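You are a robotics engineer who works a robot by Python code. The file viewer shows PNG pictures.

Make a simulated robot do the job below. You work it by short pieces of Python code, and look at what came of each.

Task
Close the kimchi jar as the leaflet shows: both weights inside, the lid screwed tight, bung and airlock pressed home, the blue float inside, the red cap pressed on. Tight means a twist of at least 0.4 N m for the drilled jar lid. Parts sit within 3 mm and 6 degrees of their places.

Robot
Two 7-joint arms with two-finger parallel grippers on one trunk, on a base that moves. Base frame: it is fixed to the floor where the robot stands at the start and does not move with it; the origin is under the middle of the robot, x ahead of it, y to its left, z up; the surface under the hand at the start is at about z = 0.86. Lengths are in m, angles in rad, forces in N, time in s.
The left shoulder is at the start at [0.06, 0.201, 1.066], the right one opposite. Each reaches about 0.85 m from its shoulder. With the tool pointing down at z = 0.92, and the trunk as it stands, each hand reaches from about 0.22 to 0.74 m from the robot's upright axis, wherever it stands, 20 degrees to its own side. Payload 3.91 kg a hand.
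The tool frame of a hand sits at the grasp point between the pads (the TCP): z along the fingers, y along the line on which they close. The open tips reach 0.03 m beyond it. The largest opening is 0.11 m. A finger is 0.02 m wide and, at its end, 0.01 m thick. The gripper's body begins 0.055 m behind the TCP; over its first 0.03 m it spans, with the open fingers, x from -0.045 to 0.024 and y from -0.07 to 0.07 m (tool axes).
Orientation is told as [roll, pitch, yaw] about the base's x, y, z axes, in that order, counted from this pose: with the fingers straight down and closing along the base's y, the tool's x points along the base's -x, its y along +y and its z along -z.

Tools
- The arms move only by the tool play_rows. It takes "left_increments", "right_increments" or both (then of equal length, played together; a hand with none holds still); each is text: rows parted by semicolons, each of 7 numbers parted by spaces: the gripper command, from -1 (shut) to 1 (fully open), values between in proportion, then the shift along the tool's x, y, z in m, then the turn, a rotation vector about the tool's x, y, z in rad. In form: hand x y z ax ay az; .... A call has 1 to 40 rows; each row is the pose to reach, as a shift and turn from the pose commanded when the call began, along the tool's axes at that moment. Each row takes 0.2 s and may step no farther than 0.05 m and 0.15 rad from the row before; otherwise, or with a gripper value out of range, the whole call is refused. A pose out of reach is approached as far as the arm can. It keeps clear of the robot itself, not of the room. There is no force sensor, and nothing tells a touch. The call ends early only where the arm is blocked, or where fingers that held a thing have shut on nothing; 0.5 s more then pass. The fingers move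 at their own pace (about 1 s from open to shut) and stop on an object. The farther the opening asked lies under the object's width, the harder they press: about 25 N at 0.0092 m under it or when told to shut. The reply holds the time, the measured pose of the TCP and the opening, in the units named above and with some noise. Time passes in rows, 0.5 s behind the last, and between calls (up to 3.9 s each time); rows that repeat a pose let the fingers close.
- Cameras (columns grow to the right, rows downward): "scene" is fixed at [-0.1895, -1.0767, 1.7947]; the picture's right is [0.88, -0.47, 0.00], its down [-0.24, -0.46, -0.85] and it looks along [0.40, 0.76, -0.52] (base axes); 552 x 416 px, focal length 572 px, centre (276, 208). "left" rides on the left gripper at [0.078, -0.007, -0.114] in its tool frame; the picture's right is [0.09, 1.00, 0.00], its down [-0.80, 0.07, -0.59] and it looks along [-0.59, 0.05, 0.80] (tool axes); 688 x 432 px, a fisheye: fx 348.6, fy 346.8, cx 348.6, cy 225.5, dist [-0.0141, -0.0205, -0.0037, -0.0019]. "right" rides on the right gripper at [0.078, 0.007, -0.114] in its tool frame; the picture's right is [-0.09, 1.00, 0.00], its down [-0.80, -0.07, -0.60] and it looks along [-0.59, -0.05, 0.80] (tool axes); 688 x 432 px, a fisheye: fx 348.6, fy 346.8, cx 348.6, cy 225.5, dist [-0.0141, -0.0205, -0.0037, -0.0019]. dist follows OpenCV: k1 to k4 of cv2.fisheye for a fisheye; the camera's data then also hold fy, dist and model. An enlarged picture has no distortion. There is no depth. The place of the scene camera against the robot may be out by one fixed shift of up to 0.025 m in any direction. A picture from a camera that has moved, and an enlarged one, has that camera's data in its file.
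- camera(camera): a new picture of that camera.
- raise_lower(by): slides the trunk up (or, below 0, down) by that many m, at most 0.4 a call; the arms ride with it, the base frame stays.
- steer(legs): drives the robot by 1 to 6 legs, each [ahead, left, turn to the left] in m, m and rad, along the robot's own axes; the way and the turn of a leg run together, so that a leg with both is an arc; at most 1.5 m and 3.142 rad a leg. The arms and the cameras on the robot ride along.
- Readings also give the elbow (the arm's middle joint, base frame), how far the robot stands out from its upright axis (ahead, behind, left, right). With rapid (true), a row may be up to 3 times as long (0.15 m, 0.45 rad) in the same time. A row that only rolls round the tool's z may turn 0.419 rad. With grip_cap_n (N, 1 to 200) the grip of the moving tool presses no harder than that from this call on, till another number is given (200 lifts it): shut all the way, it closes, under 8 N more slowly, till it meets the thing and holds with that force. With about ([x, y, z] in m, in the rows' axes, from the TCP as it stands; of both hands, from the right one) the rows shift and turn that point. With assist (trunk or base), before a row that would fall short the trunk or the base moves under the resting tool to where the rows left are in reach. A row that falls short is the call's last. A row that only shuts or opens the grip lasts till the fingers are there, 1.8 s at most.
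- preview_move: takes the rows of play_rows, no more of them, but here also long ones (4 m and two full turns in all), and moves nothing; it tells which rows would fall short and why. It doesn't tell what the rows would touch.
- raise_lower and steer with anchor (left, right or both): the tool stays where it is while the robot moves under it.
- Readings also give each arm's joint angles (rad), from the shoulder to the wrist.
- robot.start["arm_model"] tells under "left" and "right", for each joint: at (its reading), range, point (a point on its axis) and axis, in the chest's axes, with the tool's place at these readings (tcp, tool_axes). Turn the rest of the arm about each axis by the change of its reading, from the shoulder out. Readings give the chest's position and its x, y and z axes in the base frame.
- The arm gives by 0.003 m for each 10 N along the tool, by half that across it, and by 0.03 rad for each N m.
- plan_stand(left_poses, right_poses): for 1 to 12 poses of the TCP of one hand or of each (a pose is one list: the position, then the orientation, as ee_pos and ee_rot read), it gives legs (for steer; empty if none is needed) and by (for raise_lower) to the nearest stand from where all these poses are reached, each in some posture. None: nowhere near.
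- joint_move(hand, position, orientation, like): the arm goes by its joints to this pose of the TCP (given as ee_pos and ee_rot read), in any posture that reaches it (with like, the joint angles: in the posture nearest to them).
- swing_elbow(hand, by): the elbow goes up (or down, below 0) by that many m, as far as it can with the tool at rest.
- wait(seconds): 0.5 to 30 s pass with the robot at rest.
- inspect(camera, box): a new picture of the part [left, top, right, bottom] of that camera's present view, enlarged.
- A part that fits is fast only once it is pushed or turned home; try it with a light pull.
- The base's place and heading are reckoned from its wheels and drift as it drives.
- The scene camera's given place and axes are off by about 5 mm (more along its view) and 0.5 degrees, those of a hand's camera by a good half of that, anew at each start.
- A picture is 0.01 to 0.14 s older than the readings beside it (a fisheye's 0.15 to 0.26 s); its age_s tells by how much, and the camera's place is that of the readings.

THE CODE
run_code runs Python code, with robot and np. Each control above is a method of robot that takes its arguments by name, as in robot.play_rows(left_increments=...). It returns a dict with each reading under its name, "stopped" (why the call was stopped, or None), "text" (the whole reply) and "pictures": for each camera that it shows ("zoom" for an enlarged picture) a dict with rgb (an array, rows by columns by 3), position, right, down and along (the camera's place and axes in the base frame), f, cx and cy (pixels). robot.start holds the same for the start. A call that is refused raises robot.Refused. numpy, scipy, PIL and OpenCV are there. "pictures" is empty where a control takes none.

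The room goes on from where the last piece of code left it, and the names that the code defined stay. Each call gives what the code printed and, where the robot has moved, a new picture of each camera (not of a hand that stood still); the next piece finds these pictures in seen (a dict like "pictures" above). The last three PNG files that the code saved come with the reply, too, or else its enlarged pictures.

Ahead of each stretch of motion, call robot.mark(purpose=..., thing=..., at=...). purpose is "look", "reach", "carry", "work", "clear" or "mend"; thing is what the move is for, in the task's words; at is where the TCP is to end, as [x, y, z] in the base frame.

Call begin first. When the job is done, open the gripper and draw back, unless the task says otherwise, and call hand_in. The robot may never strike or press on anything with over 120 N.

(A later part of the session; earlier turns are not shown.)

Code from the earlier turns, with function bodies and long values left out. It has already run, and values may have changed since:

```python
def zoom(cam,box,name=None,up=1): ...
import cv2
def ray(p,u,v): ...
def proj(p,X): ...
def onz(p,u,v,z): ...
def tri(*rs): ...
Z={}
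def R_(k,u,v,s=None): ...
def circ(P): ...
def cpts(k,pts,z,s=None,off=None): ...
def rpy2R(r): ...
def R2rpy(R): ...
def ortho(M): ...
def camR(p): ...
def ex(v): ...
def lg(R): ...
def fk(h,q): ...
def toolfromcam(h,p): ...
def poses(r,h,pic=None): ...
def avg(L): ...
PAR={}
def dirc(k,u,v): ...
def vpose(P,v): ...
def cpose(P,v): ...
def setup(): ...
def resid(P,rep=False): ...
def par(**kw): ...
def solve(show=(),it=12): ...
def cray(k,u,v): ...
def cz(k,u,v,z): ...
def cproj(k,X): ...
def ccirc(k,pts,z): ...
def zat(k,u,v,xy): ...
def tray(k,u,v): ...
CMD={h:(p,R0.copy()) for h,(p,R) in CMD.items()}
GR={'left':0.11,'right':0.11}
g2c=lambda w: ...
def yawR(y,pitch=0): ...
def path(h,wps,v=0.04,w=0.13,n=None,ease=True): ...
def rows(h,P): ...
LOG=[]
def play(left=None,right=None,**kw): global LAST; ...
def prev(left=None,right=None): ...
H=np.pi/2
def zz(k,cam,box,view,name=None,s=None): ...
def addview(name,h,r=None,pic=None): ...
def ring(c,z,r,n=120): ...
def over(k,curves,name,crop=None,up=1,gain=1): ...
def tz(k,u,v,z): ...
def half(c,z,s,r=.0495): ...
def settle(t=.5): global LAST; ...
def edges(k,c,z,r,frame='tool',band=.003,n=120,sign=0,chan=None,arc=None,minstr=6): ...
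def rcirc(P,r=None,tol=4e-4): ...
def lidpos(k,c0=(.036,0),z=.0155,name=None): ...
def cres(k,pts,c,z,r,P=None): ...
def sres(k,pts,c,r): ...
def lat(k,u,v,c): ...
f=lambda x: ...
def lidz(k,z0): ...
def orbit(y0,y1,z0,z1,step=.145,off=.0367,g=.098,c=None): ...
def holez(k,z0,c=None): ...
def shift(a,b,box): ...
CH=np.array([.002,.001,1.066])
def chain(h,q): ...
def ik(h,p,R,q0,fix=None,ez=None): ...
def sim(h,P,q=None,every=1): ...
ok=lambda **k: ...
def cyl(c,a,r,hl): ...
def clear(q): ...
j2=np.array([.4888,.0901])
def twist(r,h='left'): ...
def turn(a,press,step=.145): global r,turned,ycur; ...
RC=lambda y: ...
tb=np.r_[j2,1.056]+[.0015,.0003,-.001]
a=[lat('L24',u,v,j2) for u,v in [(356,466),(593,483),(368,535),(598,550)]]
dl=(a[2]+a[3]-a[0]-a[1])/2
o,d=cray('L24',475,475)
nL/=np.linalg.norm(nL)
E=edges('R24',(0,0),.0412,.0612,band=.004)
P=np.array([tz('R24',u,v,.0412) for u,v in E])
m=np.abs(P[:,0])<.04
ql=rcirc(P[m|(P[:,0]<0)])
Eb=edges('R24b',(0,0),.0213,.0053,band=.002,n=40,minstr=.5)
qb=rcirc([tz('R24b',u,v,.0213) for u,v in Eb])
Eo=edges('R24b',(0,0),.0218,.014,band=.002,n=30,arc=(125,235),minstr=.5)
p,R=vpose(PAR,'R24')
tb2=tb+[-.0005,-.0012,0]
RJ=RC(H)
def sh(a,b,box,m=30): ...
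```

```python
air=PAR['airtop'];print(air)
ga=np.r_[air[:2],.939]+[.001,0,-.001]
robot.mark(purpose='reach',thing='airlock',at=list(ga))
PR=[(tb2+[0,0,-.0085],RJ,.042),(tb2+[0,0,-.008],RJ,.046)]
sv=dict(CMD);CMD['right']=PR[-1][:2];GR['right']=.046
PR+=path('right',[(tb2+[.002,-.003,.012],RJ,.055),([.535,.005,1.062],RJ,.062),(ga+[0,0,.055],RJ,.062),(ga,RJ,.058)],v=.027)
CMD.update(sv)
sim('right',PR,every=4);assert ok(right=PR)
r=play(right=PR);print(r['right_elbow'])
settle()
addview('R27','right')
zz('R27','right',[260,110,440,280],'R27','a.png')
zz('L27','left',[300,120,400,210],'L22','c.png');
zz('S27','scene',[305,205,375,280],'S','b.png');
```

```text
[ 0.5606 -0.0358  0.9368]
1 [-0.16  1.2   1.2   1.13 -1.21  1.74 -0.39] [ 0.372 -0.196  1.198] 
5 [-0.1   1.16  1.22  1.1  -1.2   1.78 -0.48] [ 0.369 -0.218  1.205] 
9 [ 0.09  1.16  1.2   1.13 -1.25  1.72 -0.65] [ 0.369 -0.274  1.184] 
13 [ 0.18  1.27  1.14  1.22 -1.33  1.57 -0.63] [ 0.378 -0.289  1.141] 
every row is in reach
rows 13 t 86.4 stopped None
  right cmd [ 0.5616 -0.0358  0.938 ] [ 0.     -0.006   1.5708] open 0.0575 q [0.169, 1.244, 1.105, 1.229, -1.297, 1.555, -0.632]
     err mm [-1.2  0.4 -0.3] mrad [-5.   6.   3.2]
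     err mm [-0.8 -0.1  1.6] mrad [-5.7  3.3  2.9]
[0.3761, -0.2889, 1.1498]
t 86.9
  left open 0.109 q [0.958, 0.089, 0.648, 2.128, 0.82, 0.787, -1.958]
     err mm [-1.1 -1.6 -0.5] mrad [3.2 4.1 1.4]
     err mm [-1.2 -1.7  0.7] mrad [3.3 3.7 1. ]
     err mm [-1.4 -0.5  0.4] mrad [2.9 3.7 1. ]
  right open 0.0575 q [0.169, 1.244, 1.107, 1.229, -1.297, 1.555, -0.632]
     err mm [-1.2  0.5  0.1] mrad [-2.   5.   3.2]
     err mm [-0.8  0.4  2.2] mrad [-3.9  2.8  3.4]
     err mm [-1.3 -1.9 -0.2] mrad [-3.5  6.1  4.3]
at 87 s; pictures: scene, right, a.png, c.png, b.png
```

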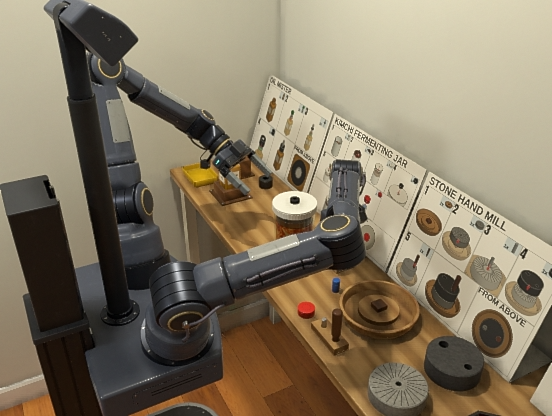

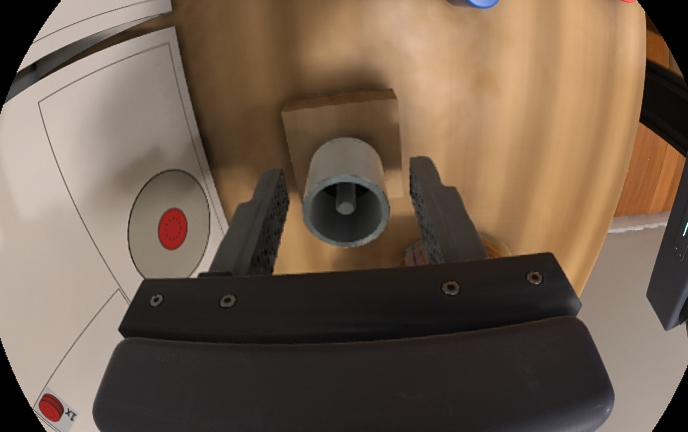

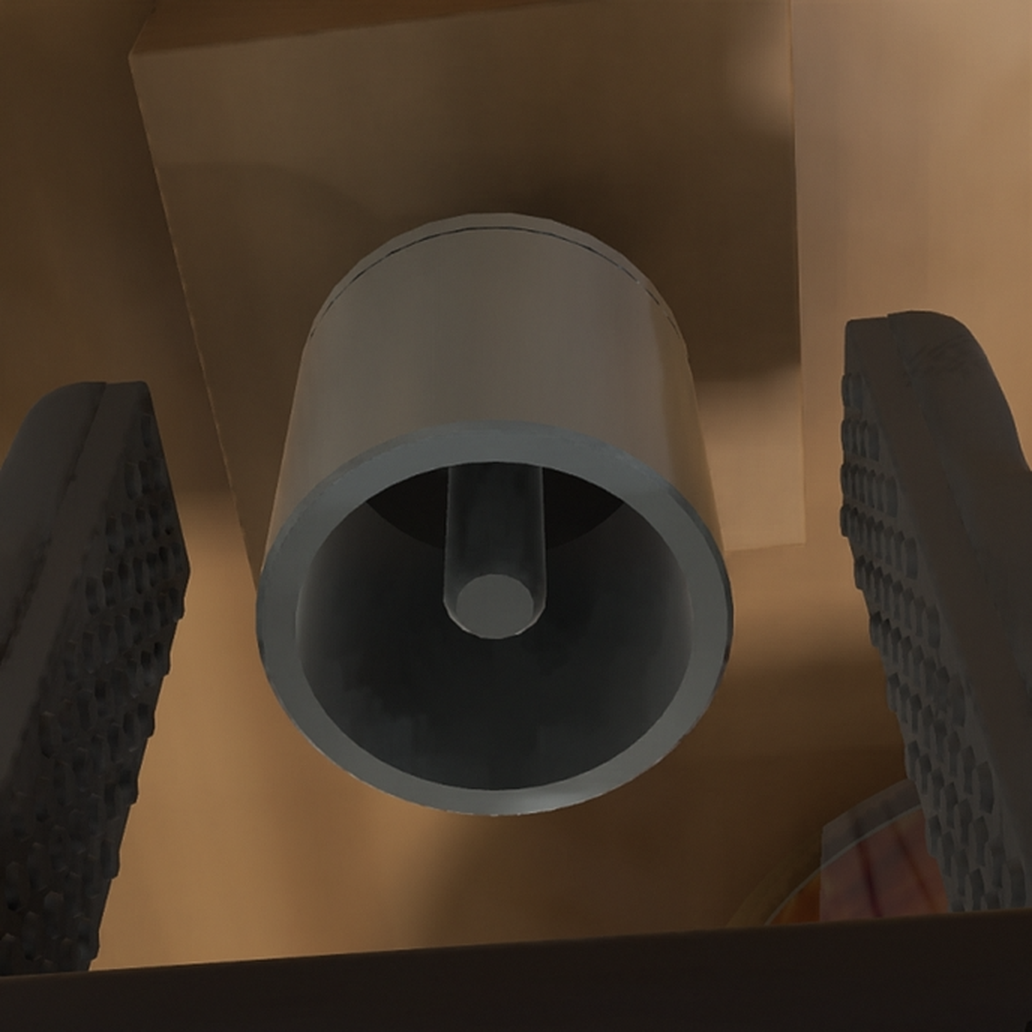

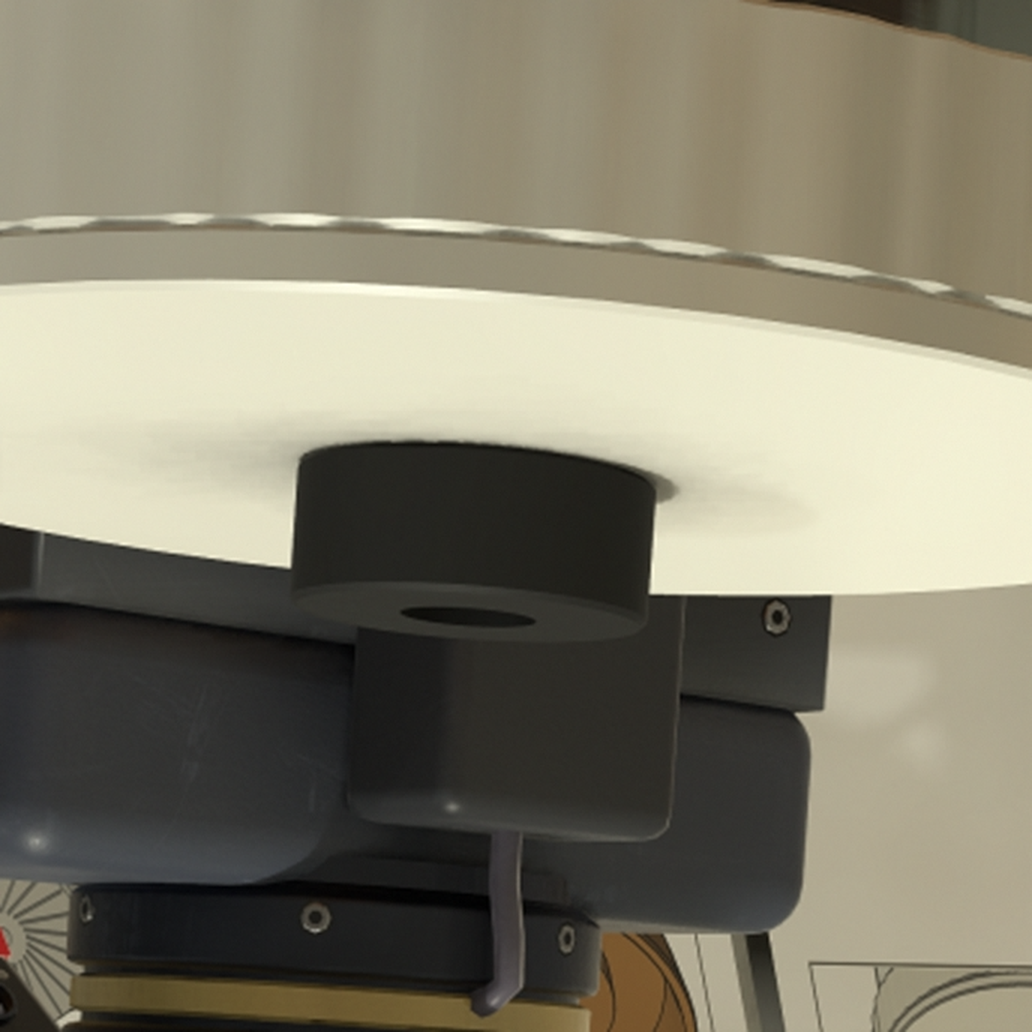

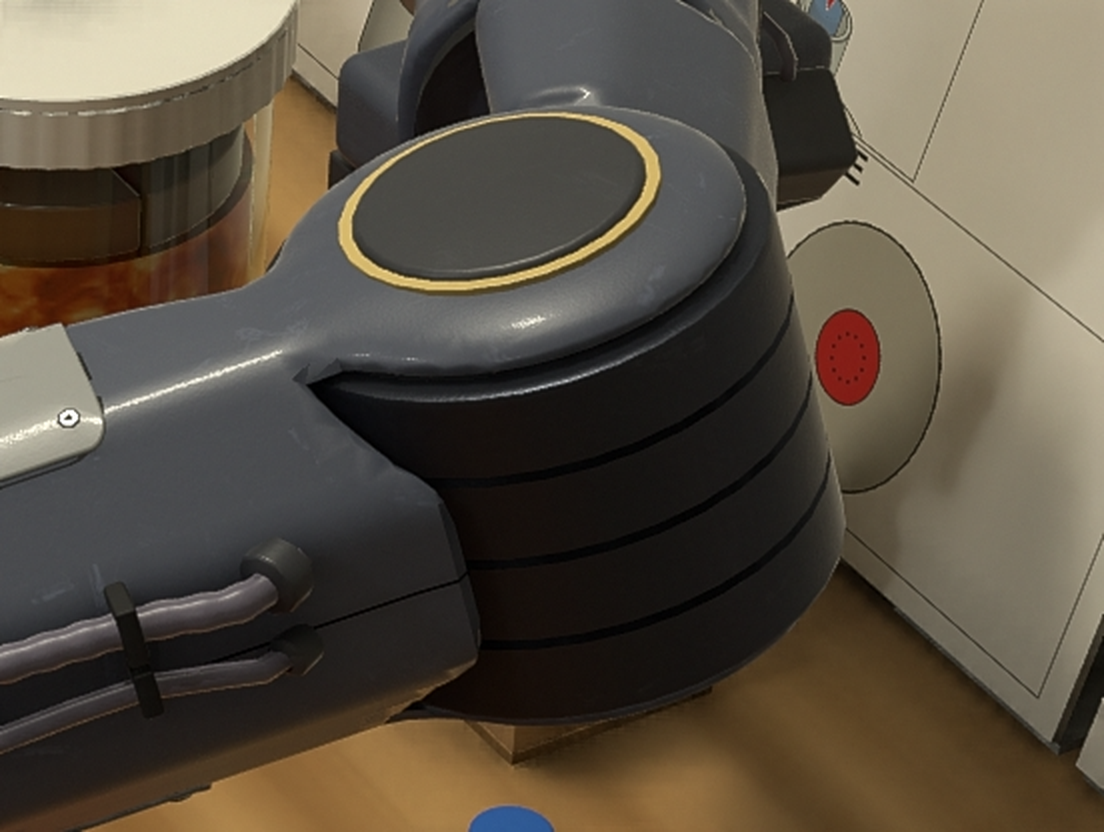

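```python
E=edges('R27',(0,0),.0015,.0148,band=.002,n=40,minstr=2);qa=rcirc([tz('R27',u,v,.0015) for u,v in E]);print(qa,tz('R27',494,606,.0055))
print(circ([tz('R27',u,v,.0015) for u,v in [(295,625),(692,625),(494,461),(496,790)]]))
ca=tz('R27',494,606,.0055);assert np.abs(ca[:2]).max()<.003
ga2=ga+RJ@[ca[0],ca[1],0]
r=play(right=[(ga2,RJ,.048),(ga2,RJ,0),(ga2,RJ,0)])
assert .031<r['right_gripper_width']<.037
ta=np.r_[tb2[:2],1.106]
robot.mark(purpose='carry',thing='airlock',at=[ta[0],ta[1],1.085])
PR=[(ga2+[0,0,d],RJ,0) for d in [.005,.016]]
sv=dict(CMD);CMD['right']=PR[-1][:2]
PR+=path('right',[(ga2+[0,0,.07],RJ,0),(ga2+[-.01,.018,.15],RJ,0),(ta+[.025,-.04,.014],RJ,0),(ta,RJ,0)],v=.028,ease=False)
CMD.update(sv)
assert ok(right=PR)
r=play(right=PR)
settle()
addview('R28','right')
zz('R28','right',[215,10,485,275],'R28','a.png')
zz('L28','left',[285,135,410,265],'L22','c.png');
```

```text
(array([-0.0004, -0.0007,  0.0149]), 6e-05, 39, 39) [-0.0003 -0.0007  0.0055]
(array([-0.0004, -0.0007,  0.015 ]), np.float64(1.0327637755132726e-05))
rows 3 t 88.4 stopped None
  right cmd [ 0.5623 -0.0355  0.938 ] [ 0.     -0.006   1.5708] open 0.0349 q [0.166, 1.246, 1.105, 1.22, -1.295, 1.559, -0.637]
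     err mm [-1.1 -0.9  0.9] mrad [-6.   8.   0.2]
     err mm [-0.5 -0.2  2. ] mrad [-5.6  6.6  2.7]
every row is in reach
rows 12 t 91.3 stopped None
  right cmd [0.4898 0.0892 1.106 ] [ 0.     -0.006   1.5708] open 0.0349 q [-0.269, 1.07, 1.063, 0.997, -1.035, 1.782, -0.483]
     err mm [-1.   0.5 -1. ] mrad [-2.   3.   3.2]
     err mm [-1.   0.3  0.7] mrad [-2.2  3.3  1.9]
t 91.8
  left open 0.109 q [0.956, 0.089, 0.648, 2.126, 0.819, 0.787, -1.957]
     err mm [-1.1 -1.1 -0.6] mrad [3.2 4.1 1.4]
     err mm [-0.7 -1.4  0.8] mrad [ 3.9  1.8 -0.2]
     err mm [-1.4  0.   0.3] mrad [2.4 3.7 1. ]
  right open 0.0349 q [-0.271, 1.07, 1.063, 0.993, -1.035, 1.782, -0.485]
     err mm [-0.2 -0.8  0.6] mrad [-1.   3.   3.2]
     err mm [-0.6  0.9  1.7] mrad [0.  2.3 2.5]
     err mm [-1.3 -0.2  1.3] mrad [-0.6  4.4  2.3]
at 92 s; pictures: scene, right, a.png, c.png
```

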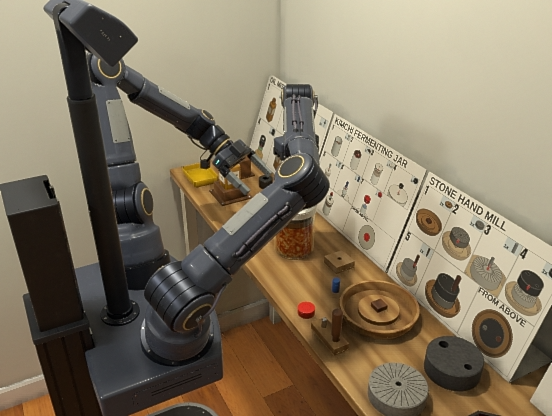

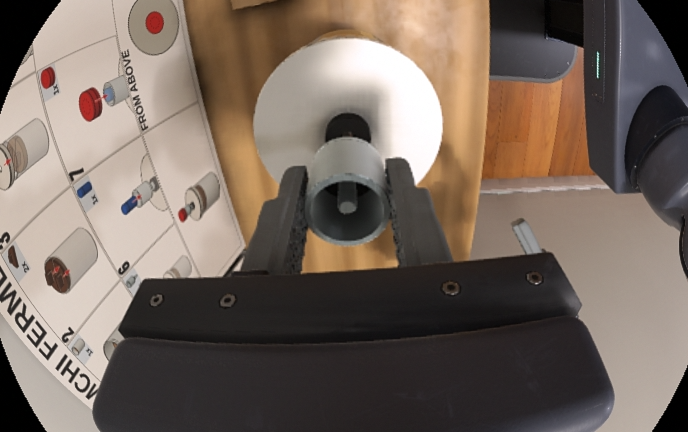

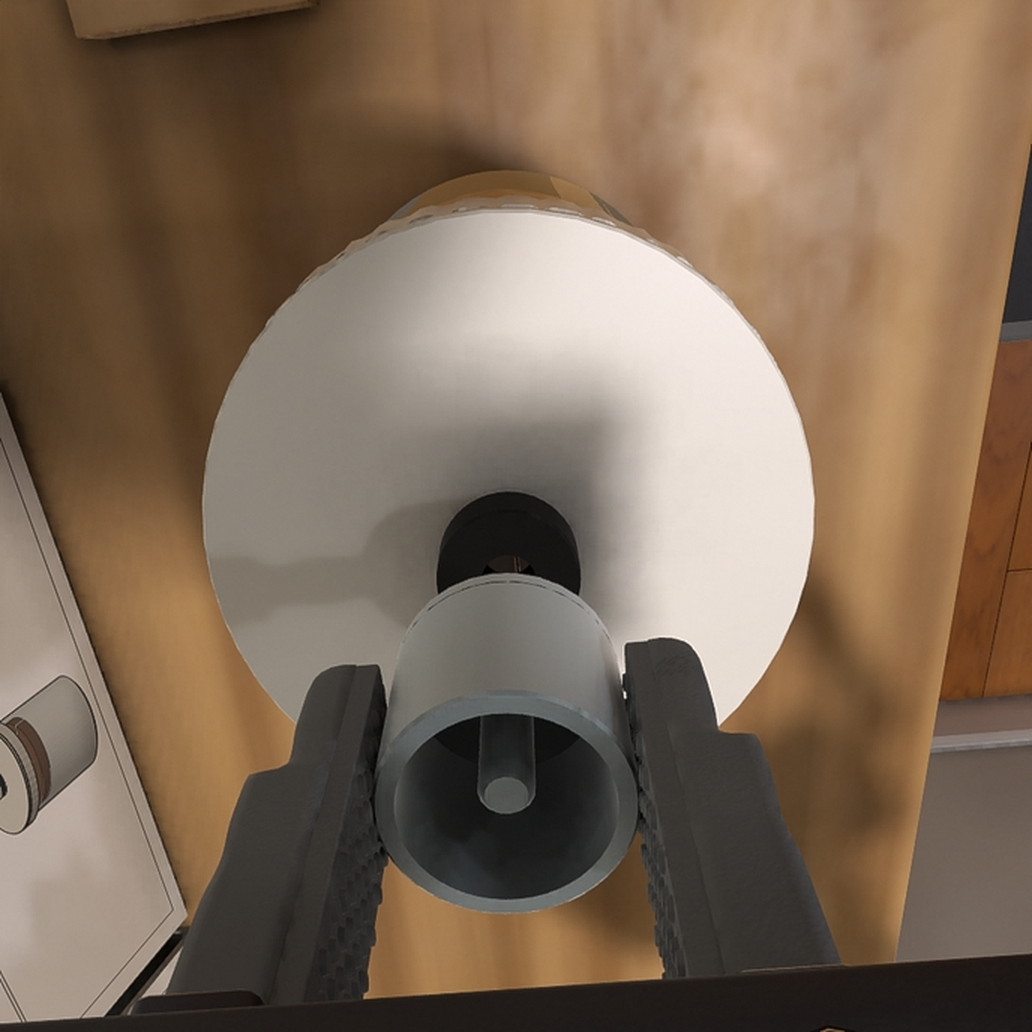

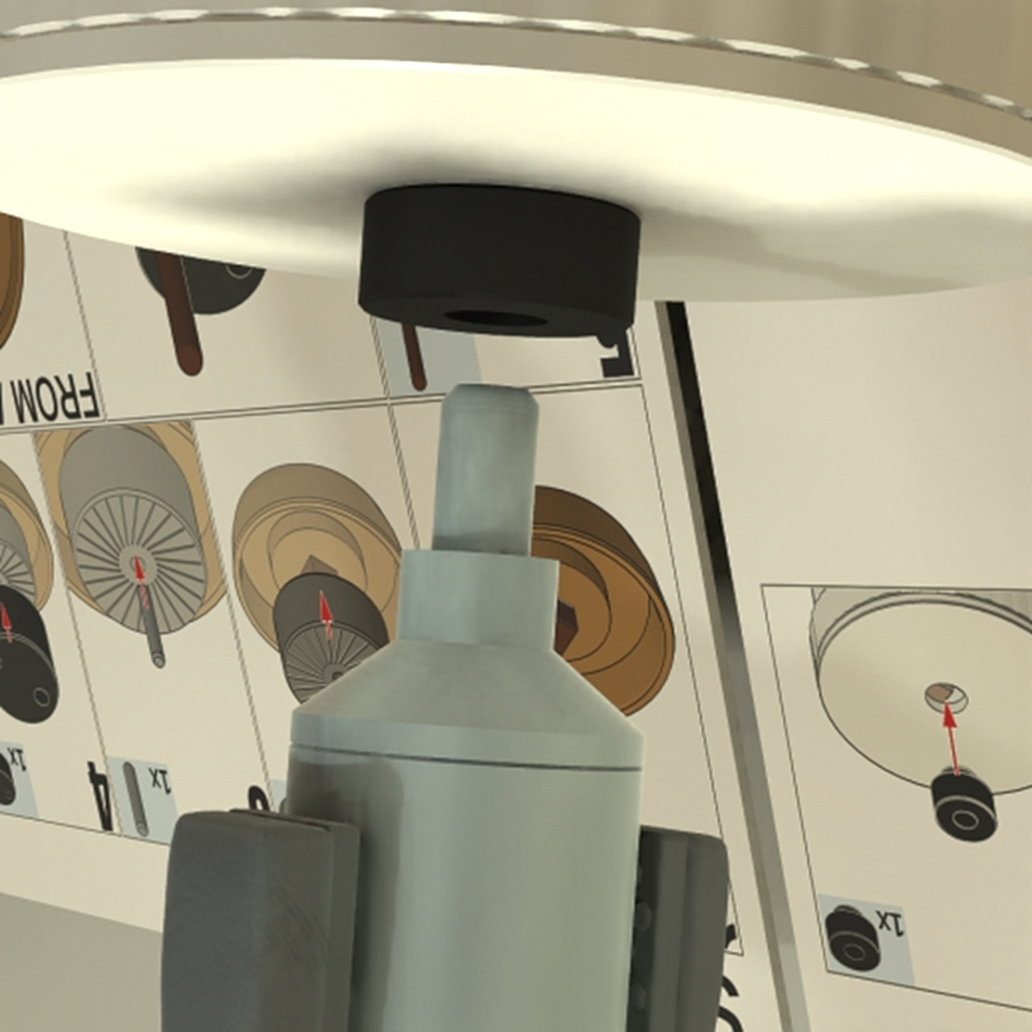

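```python
def mid(k,a,b):
    x,y=lat(k,*a,j2),lat(k,*b,j2);return 'c %.2f r %.2f z %.4f'%((x+y)*500,abs(x-y)*500,zat(k,(a[0]+b[0])/2,(a[1]+b[1])/2,j2)[2])
print('bung',mid('L28',(359,300),(635,318)),'hole',mid('L28',(444,315),(549,322)))
print('stem',mid('L28',(441,410),(539,416)),'tip',mid('L28',(455,386),(528,391)),'shoulder',mid('L28',(402,549),(559,560)),'body',mid('L28',(292,715),(644,738)))
E=edges('R28',(0,0),.0925,.0612,band=.004);P=np.array([tz('R28',u,v,.0925) for u,v in E]);m=np.abs(P[:,0])<.04
ql=rcirc(P[m]);print('lid',ql)
print('bung',(tz('R28',437,580,.081)+tz('R28',581,575,.081))/2)
E=edges('R28',(0,0),.0015,.0149,band=.002,n=40,minstr=2);qa=rcirc([tz('R28',u,v,.0015) for u,v in E]);print('top',qa)
E=edges('R28',(0,0),.0395,.018,band=.002,n=30,arc=(-55,55),minstr=2);print('low',rcirc([tz('R28',u,v,.0395) for u,v in E],r=.018))
```

```text
bung c 0.09 r 13.93 z 1.0248 hole c 0.09 r 5.30 z 1.0258
stem c 0.09 r 4.95 z 1.0353 tip c 0.07 r 3.69 z 1.0329 shoulder c 0.12 r 7.94 z 1.0496 body c 0.08 r 17.79 z 1.0670
lid (array([-0.    ,  0.    ,  0.0609]), 7e-05, 51, 53)
bung [0.0007 0.0003 0.081 ]
top (array([ 0.0001, -0.0001,  0.0149]), 8e-05, 37, 40)
low (array([ 0.    , -0.0001,  0.018 ]), 3e-05, 29, 30)
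at 92 s; pictures: none, as the robot has not moved
```

```python
ta2=ta+[-.0001,.0001,0]
robot.mark(purpose='work',thing='airlock',at=list(ta2+[0,0,-.0238]))
r=play(right=[(ta2+[0,0,-d],RJ,0) for d in [.003,.006,.009,.014,.019,.024,.028,.0315]])
settle()
zz('L29','left',[285,135,410,265],'L22','c.png');
zz('R29','right',[215,10,485,275],'R28','a.png');
```

```text
rows 8 t 93.5 stopped None
  right cmd [0.4897 0.0893 1.0745] [ 0.     -0.006   1.5708] open 0.0349 q [-0.243, 1.084, 1.045, 1.058, -1.04, 1.723, -0.461]
     err mm [-0.6  0.4  7.7] mrad [-1.  -2.   0.2]
     err mm [-1.1 -0.3 10. ] mrad [-2.4 -2.2  1.5]
t 94.0
  left open 0.109 q [0.956, 0.093, 0.648, 2.124, 0.817, 0.785, -1.957]
     err mm [-1.4 -1.4 -0.7] mrad [3.2 4.1 1.4]
     err mm [-0.8 -2.3  1.5] mrad [4.2 1.  0.1]
     err mm [-1.6 -0.3  0.1] mrad [2.5 3.5 0.9]
  right open 0.0349 q [-0.243, 1.084, 1.045, 1.056, -1.04, 1.724, -0.461]
     err mm [-0.5  0.4  7.7] mrad [-1.  -0.   0.2]
     err mm [-0.8 -0.6 10.1] mrad [-2.3 -2.  -0.2]
     err mm [-0.9 -0.8  7.9] mrad [-2.2 -1.7 -0.8]
at 94 s; pictures: scene, right, c.png, a.png
```

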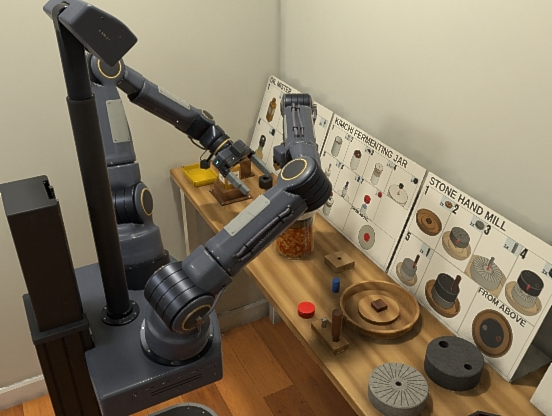

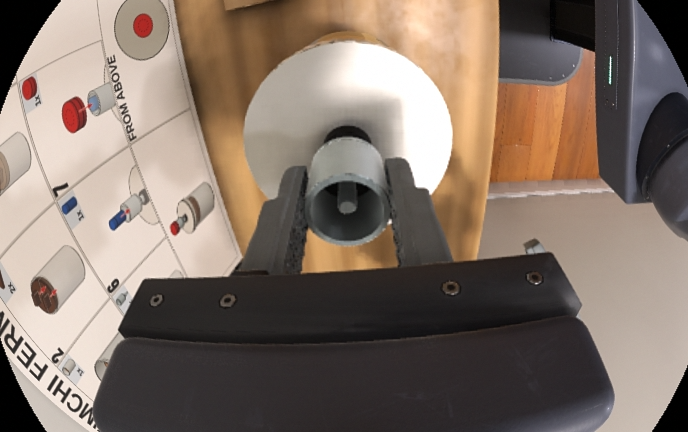

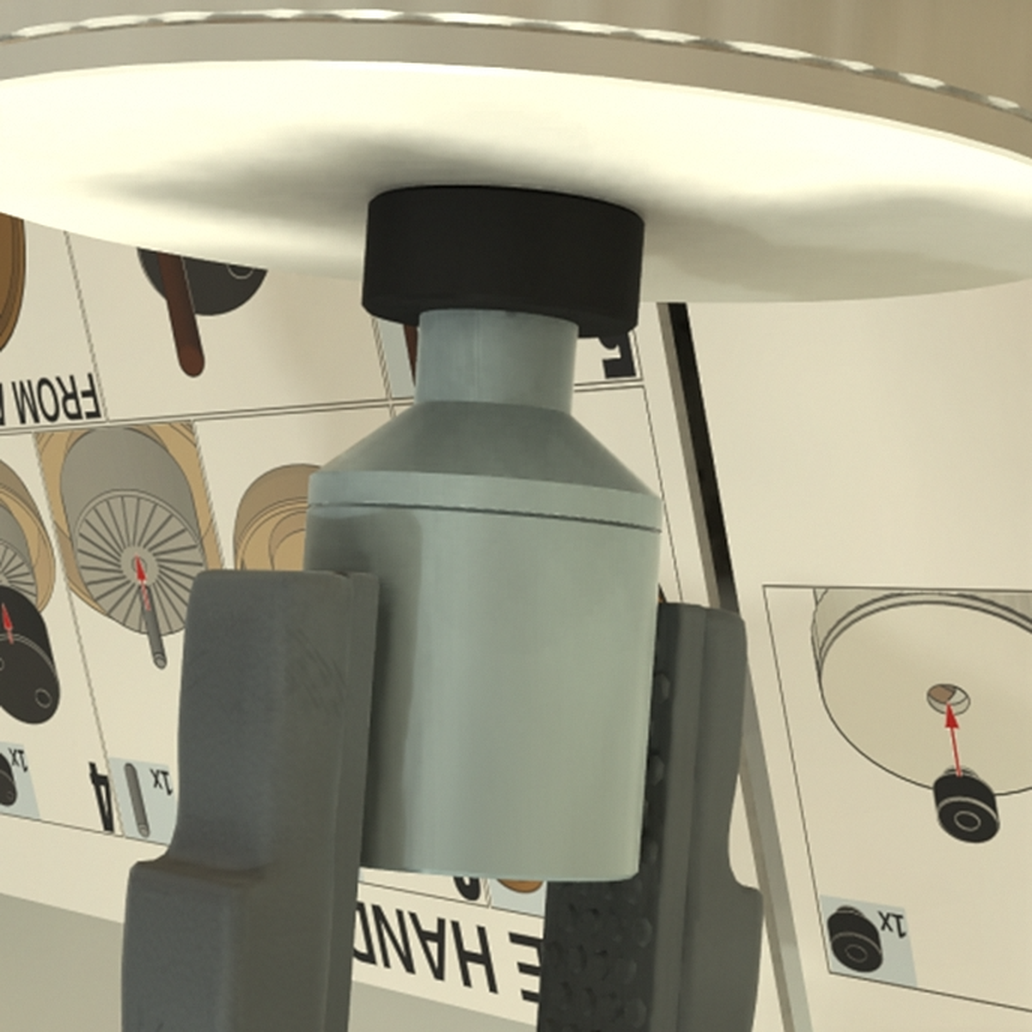

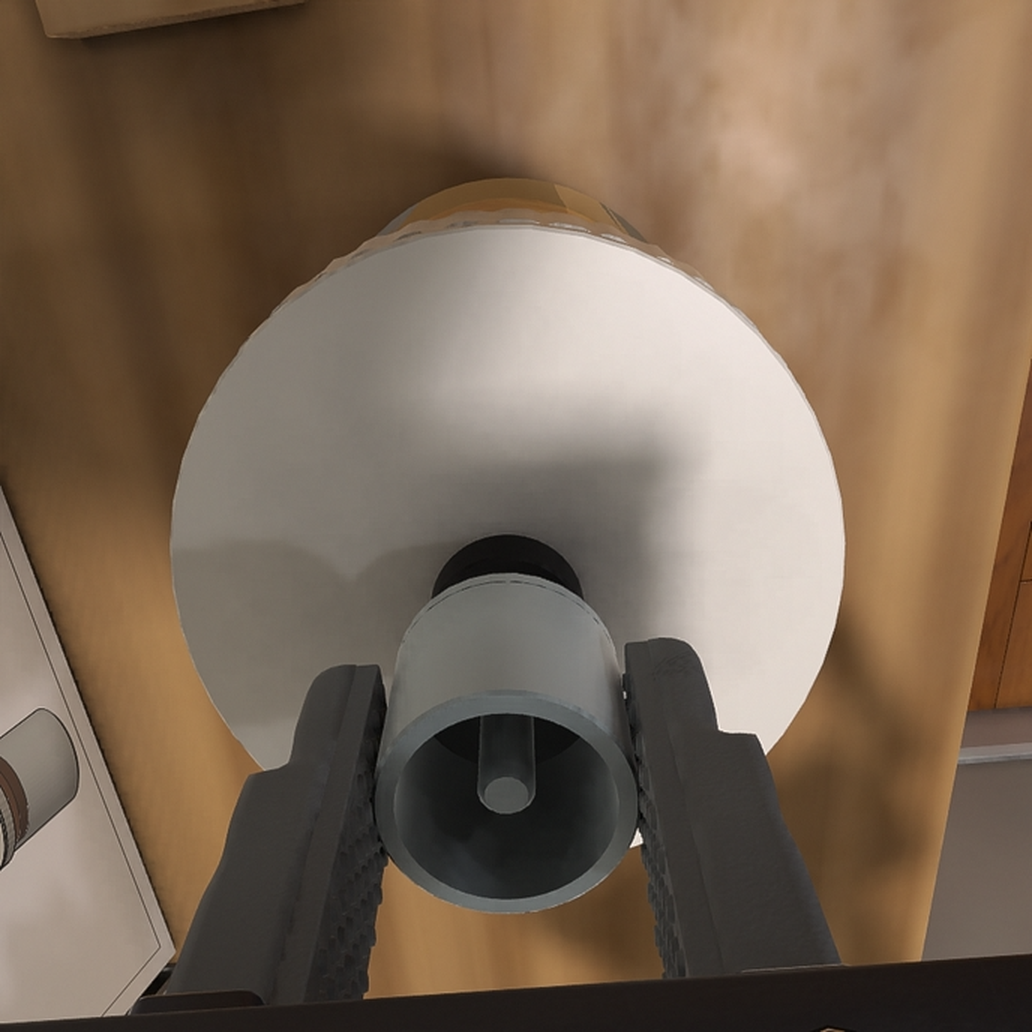

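```python
print('shoulder',mid('L29',(420,315),(579,325)),'top',zat('L29',630,874,j2))
r=play(right=[(ta2+[0,0,-d],RJ,0) for d in [.026,.0222]])
settle()
zz('L30','left',[285,135,410,265],'L22','c.png');
print('airlock',sh('L29','L30',(330,380,640,540)),'bung',sh('L29','L30',(350,170,660,260)),'lid',sh('L29','L30',(100,50,900,120)))
fl=PAR['float'];print(fl,PAR['cap'],PAR['airpin'])
print('float',ccirc('Rair',[(170,310),(224,358),(172,403),(116,355)],fl[2]),'cap',ccirc('Rcap',[(520,350),(748,595),(580,765),(350,525),(420,385),(680,420),(690,722),(420,685)],PAR['cap'][2]))
print('pin r',tz('R27',443,590,.008),tz('R27',546,590,.008))
print('bowl',ccirc('t2',[(632,555),(700,475),(800,459),(900,485),(966,570),(900,655),(810,672),(700,640)],.895))
```

```text
shoulder c 0.40 r 8.03 z 1.0259 top [0.5024 0.1009 1.0808]
rows 2 t 94.7 stopped None
  right cmd [0.4897 0.0893 1.0838] [ 0.     -0.006   1.5708] open 0.0349 q [-0.243, 1.08, 1.044, 1.058, -1.035, 1.724, -0.463]
     err mm [-0.4  0.4 -1.6] mrad [-2.   2.   2.2]
     err mm [-1.8 -0.6  0.1] mrad [-1.4  0.   2.5]
t 95.2
  left open 0.109 q [0.958, 0.087, 0.648, 2.126, 0.82, 0.789, -1.958]
     err mm [-1.4 -1.2 -0.1] mrad [3.2 4.1 1.4]
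     err mm [-2.2 -2.2  1.2] mrad [4.  1.2 0.6]
     err mm [-1.7 -0.1  0.6] mrad [2.5 3.4 1.1]
  right open 0.0349 q [-0.243, 1.077, 1.045, 1.058, -1.033, 1.726, -0.463]
     err mm [-1.4  0.6  2.2] mrad [-0.   2.   2.2]
     err mm [-2.7 -1.2  2.3] mrad [-0.5 -0.4  2.3]
     err mm [-1.1 -1.  -0.4] mrad [-1.3  0.9  0.7]
airlock (np.float64(-5.7), np.float64(-1.5), 0.99) bung (np.float64(-6.6), np.float64(-2.1), 1.0) lid (np.float64(-8.4), np.float64(-3.6), 1.0)
[ 0.4916 -0.1247  0.8959] [ 0.3815 -0.1631  0.8801] [ 0.5608 -0.0359  0.9328]
float (array([ 0.4918, -0.1246,  0.0097]), np.float64(0.00011678443447677984)) cap (array([ 0.3812, -0.1625,  0.0212]), np.float64(0.00020861245941541047))
pin r [-0.0001 -0.0047  0.008 ] [-0.0009  0.0033  0.008 ]
bowl (array([ 0.5331, -0.252 ,  0.0939]), np.float64(0.002328497805601808))
at 95 s; pictures: scene, c.png
```

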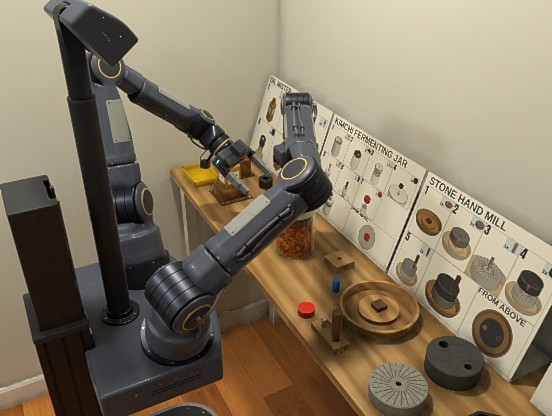

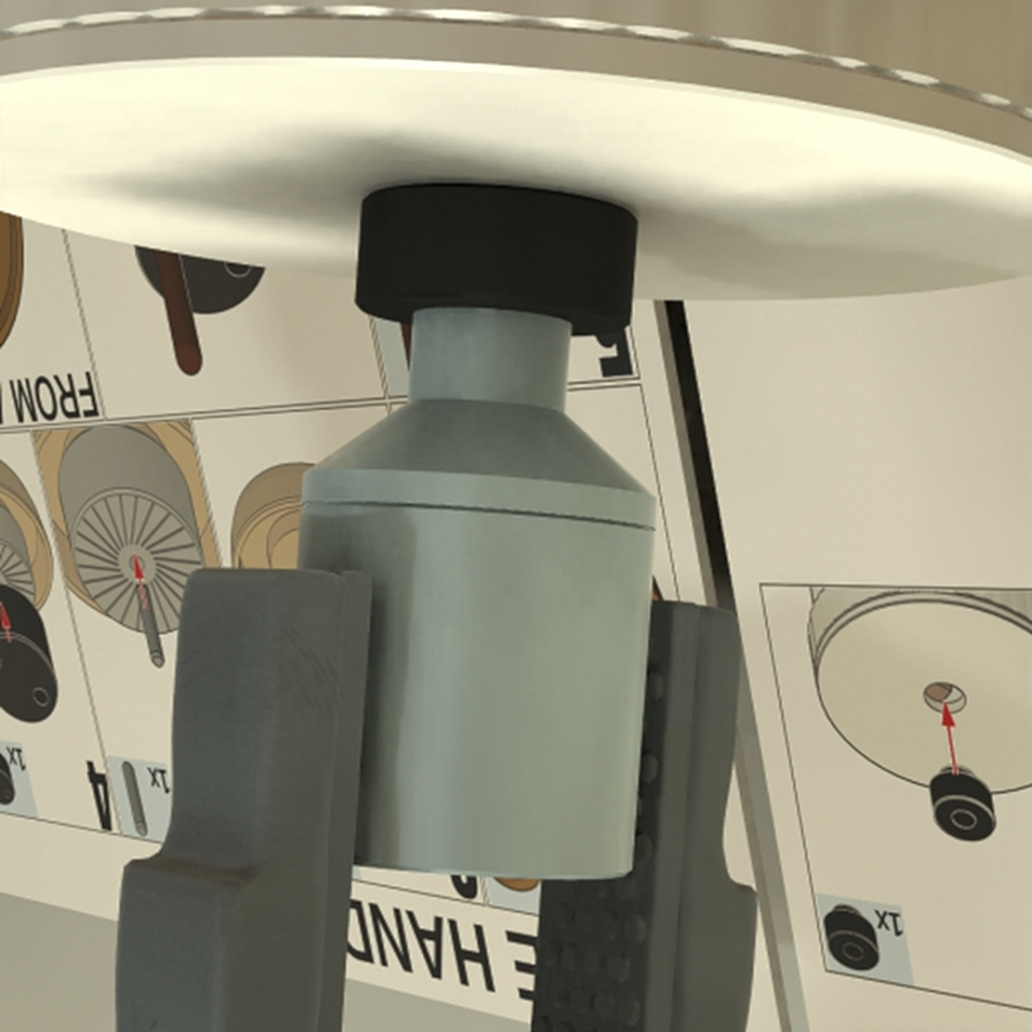

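```python
gf=np.r_[fl[:2],.919]+[.0015,.0003,-.001]
robot.mark(purpose='reach',thing='blue float',at=list(gf))
PR=[(ta2+[0,0,-.0237],RJ,.05),(ta2+[0,0,-.022],RJ,.055),(ta2+[0,0,-.008],RJ,.055)]
sv=dict(CMD);CMD['right']=PR[-1][:2];GR['right']=.055
PR+=path('right',[(ta2+[0,-.012,.012],RJ,.055),([.491,-.02,1.10],RJ,.05),(gf+[0,.008,.06],RJ,.042),(gf+[0,0,.02],RJ,.04),(gf,RJ,.038)],v=.03)
CMD.update(sv)
sim('right',PR,every=4);assert ok(right=PR)
r=play(right=PR);print(r['right_elbow'])
settle()
addview('R31','right')
zz('R31','right',[280,100,420,240],'R31','a.png')
zz('L31','left',[285,135,410,265],'L22','c.png');
zz('L31b','left',[230,55,300,125],'L22','b.png');
```

```text
1 [-0.24  1.09  1.04  1.05 -1.04  1.72 -0.47] [ 0.351 -0.187  1.239] 
5 [-0.21  1.02  1.07  1.04 -1.01  1.78 -0.51] [ 0.342 -0.205  1.254] 
9 [ 0.13  0.89  1.12  1.34 -0.98  1.68 -0.58] [ 0.32  -0.305  1.256] 
13 [ 0.38  0.92  1.09  1.58 -1.08  1.46 -0.63] [ 0.31  -0.365  1.225] 
16 [ 0.43  1.01  1.01  1.65 -1.19  1.34 -0.61] [ 0.32  -0.375  1.194] 
every row is in reach
rows 16 t 99.5 stopped None
  right cmd [ 0.4931 -0.1244  0.918 ] [ 0.     -0.006   1.5708] open 0.0391 q [0.443, 1.011, 1.026, 1.651, -1.189, 1.347, -0.606]
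     err mm [-0.6  0.3  1.8] mrad [1.  3.  3.2]
     err mm [-3.  -1.3  1.3] mrad [1.5 3.  3.8]
[0.3165, -0.3773, 1.1929]
t 100.0
  left open 0.109 q [0.956, 0.089, 0.648, 2.126, 0.819, 0.787, -1.957]
     err mm [-1.2 -1.9 -0.4] mrad [3.2 4.1 1.4]
     err mm [-3.1 -3.   0.4] mrad [ 4.6  1.8 -0.2]
     err mm [-1.4 -0.8  0.5] mrad [3.2 3.7 1. ]
  right open 0.0391 q [0.443, 1.011, 1.026, 1.651, -1.189, 1.347, -0.606]
     err mm [-0.7  0.4  1.7] mrad [1.  3.  3.2]
     err mm [-3.  -1.3  1.3] mrad [1.5 3.  3.8]
     err mm [-0.9 -0.2  0.5] mrad [2.6 4.3 3.7]
at 100 s; pictures: scene, right, a.png, c.png, b.png
```

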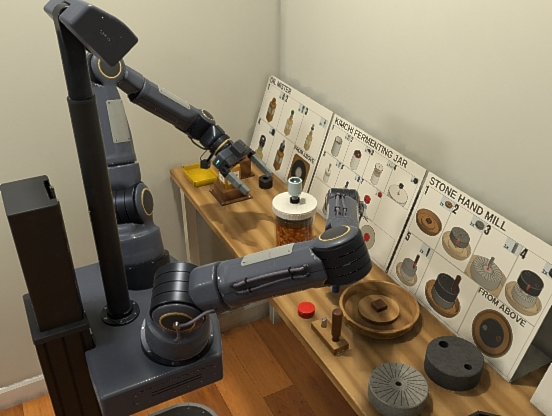

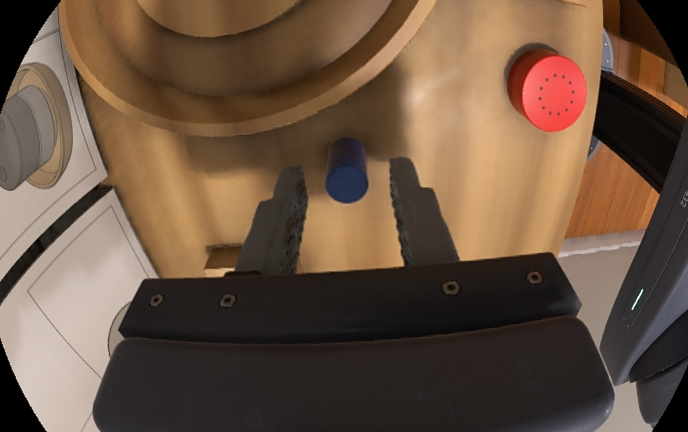

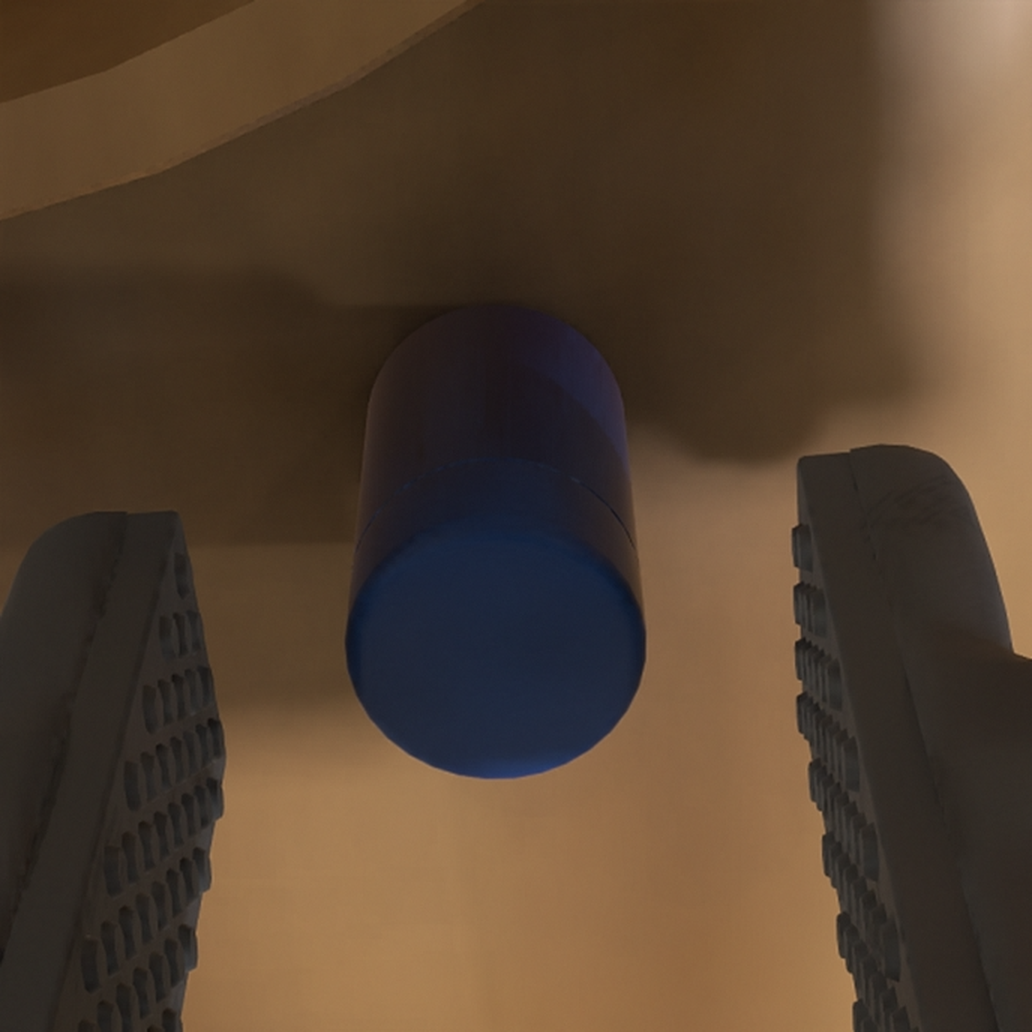

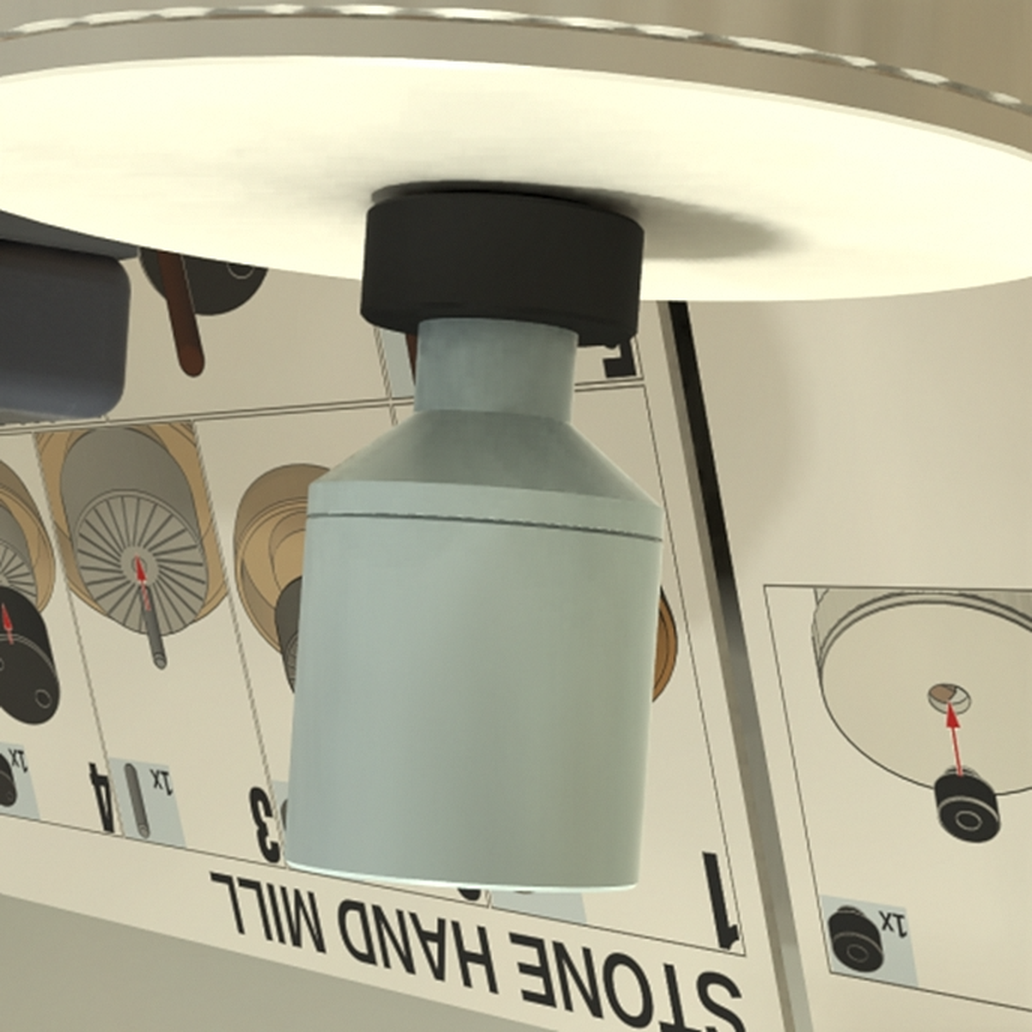

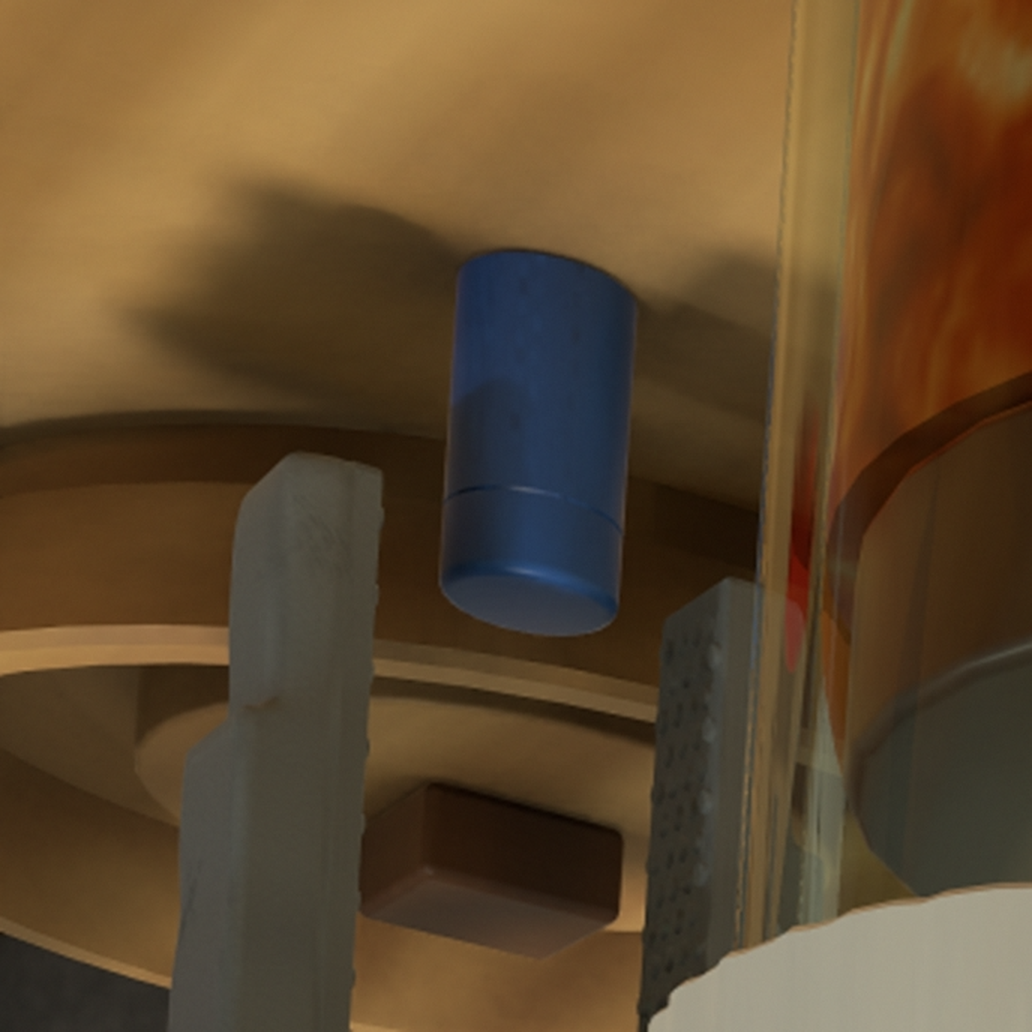

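```python
print('airlock',sh('L29','L31',(330,380,640,540)),'bung',sh('L29','L31',(350,270,660,350)),'lid',sh('L29','L31',(100,50,900,120)),sh('L29','L31',(700,270,900,330)))
print(mid('L31',(287,860),(636,885)),mid('L31',(418,322),(578,333)),mid('L31',(361,310),(638,328)))
for rr,c in LOG[-13:]:
    print(rr['clock'],'cmd',c['right'][0][2].round(4),'fk',(fk('right',rr['right_joint angles'])[0]+CH).round(4),'ee',rr['right_ee_pos'][2],'chest',rr['chest position'][2],rr['right_gripper_width'],rr['trunk travel left (down, up)'])
zz('S31','scene',[272,170,318,208],'S','b.png');
zz('L31c','left',[315,135,380,200],'L22','c.png');
```

```text
airlock (np.float64(-0.6), np.float64(9.9), 0.79) bung (np.float64(-0.3), np.float64(8.4), 0.96) lid (np.float64(3.0), np.float64(-4.2), 1.0) (np.float64(-45.6), np.float64(-38.4), 0.7)
c 0.44 r 17.67 z 1.0818 c 0.30 r 8.08 z 1.0267 c 0.41 r 13.98 z 1.0258
82.5 cmd 1.0478 fk [0.4882 0.0889 1.0497] ee 1.0461 chest 1.0644 0.0269 [-0.51, 0.08]
83.0 cmd 1.0478 fk [0.4882 0.0889 1.0497] ee 1.0461 chest 1.0647 0.0269 [-0.51, 0.08]
86.4 cmd 0.938 fk [ 0.5596 -0.0364  0.94  ] ee 0.9377 chest 1.0667 0.0575 [-0.51, 0.08]
86.9 cmd 0.938 fk [ 0.5596 -0.0359  0.9406] ee 0.9381 chest 1.0667 0.0575 [-0.51, 0.08]
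88.4 cmd 0.938 fk [ 0.5606 -0.0362  0.9404] ee 0.9389 chest 1.0667 0.0349 [-0.51, 0.08]
91.3 cmd 1.106 fk [0.4874 0.0885 1.1075] ee 1.105 chest 1.0662 0.0349 [-0.51, 0.08]
91.8 cmd 1.106 fk [0.4878 0.0891 1.1084] ee 1.1066 chest 1.0662 0.0349 [-0.51, 0.08]
93.5 cmd 1.0745 fk [0.4879 0.0894 1.0837] ee 1.0822 chest 1.0675 0.0349 [-0.51, 0.08]
94.0 cmd 1.0745 fk [0.4883 0.0891 1.084 ] ee 1.0822 chest 1.0672 0.0349 [-0.51, 0.08]
94.7 cmd 1.0838 fk [0.4873 0.0888 1.0853] ee 1.0822 chest 1.0658 0.0349 [-0.51, 0.08]
95.2 cmd 1.0838 fk [0.4869 0.0884 1.0869] ee 1.086 chest 1.0662 0.0349 [-0.51, 0.08]
99.5 cmd 0.918 fk [ 0.4914 -0.1251  0.9204] ee 0.9198 chest 1.0657 0.0391 [-0.51, 0.08]
100.0 cmd 0.918 fk [ 0.4914 -0.1251  0.9204] ee 0.9197 chest 1.0657 0.0391 [-0.51, 0.08]
at 100 s; pictures: b.png, c.png
```

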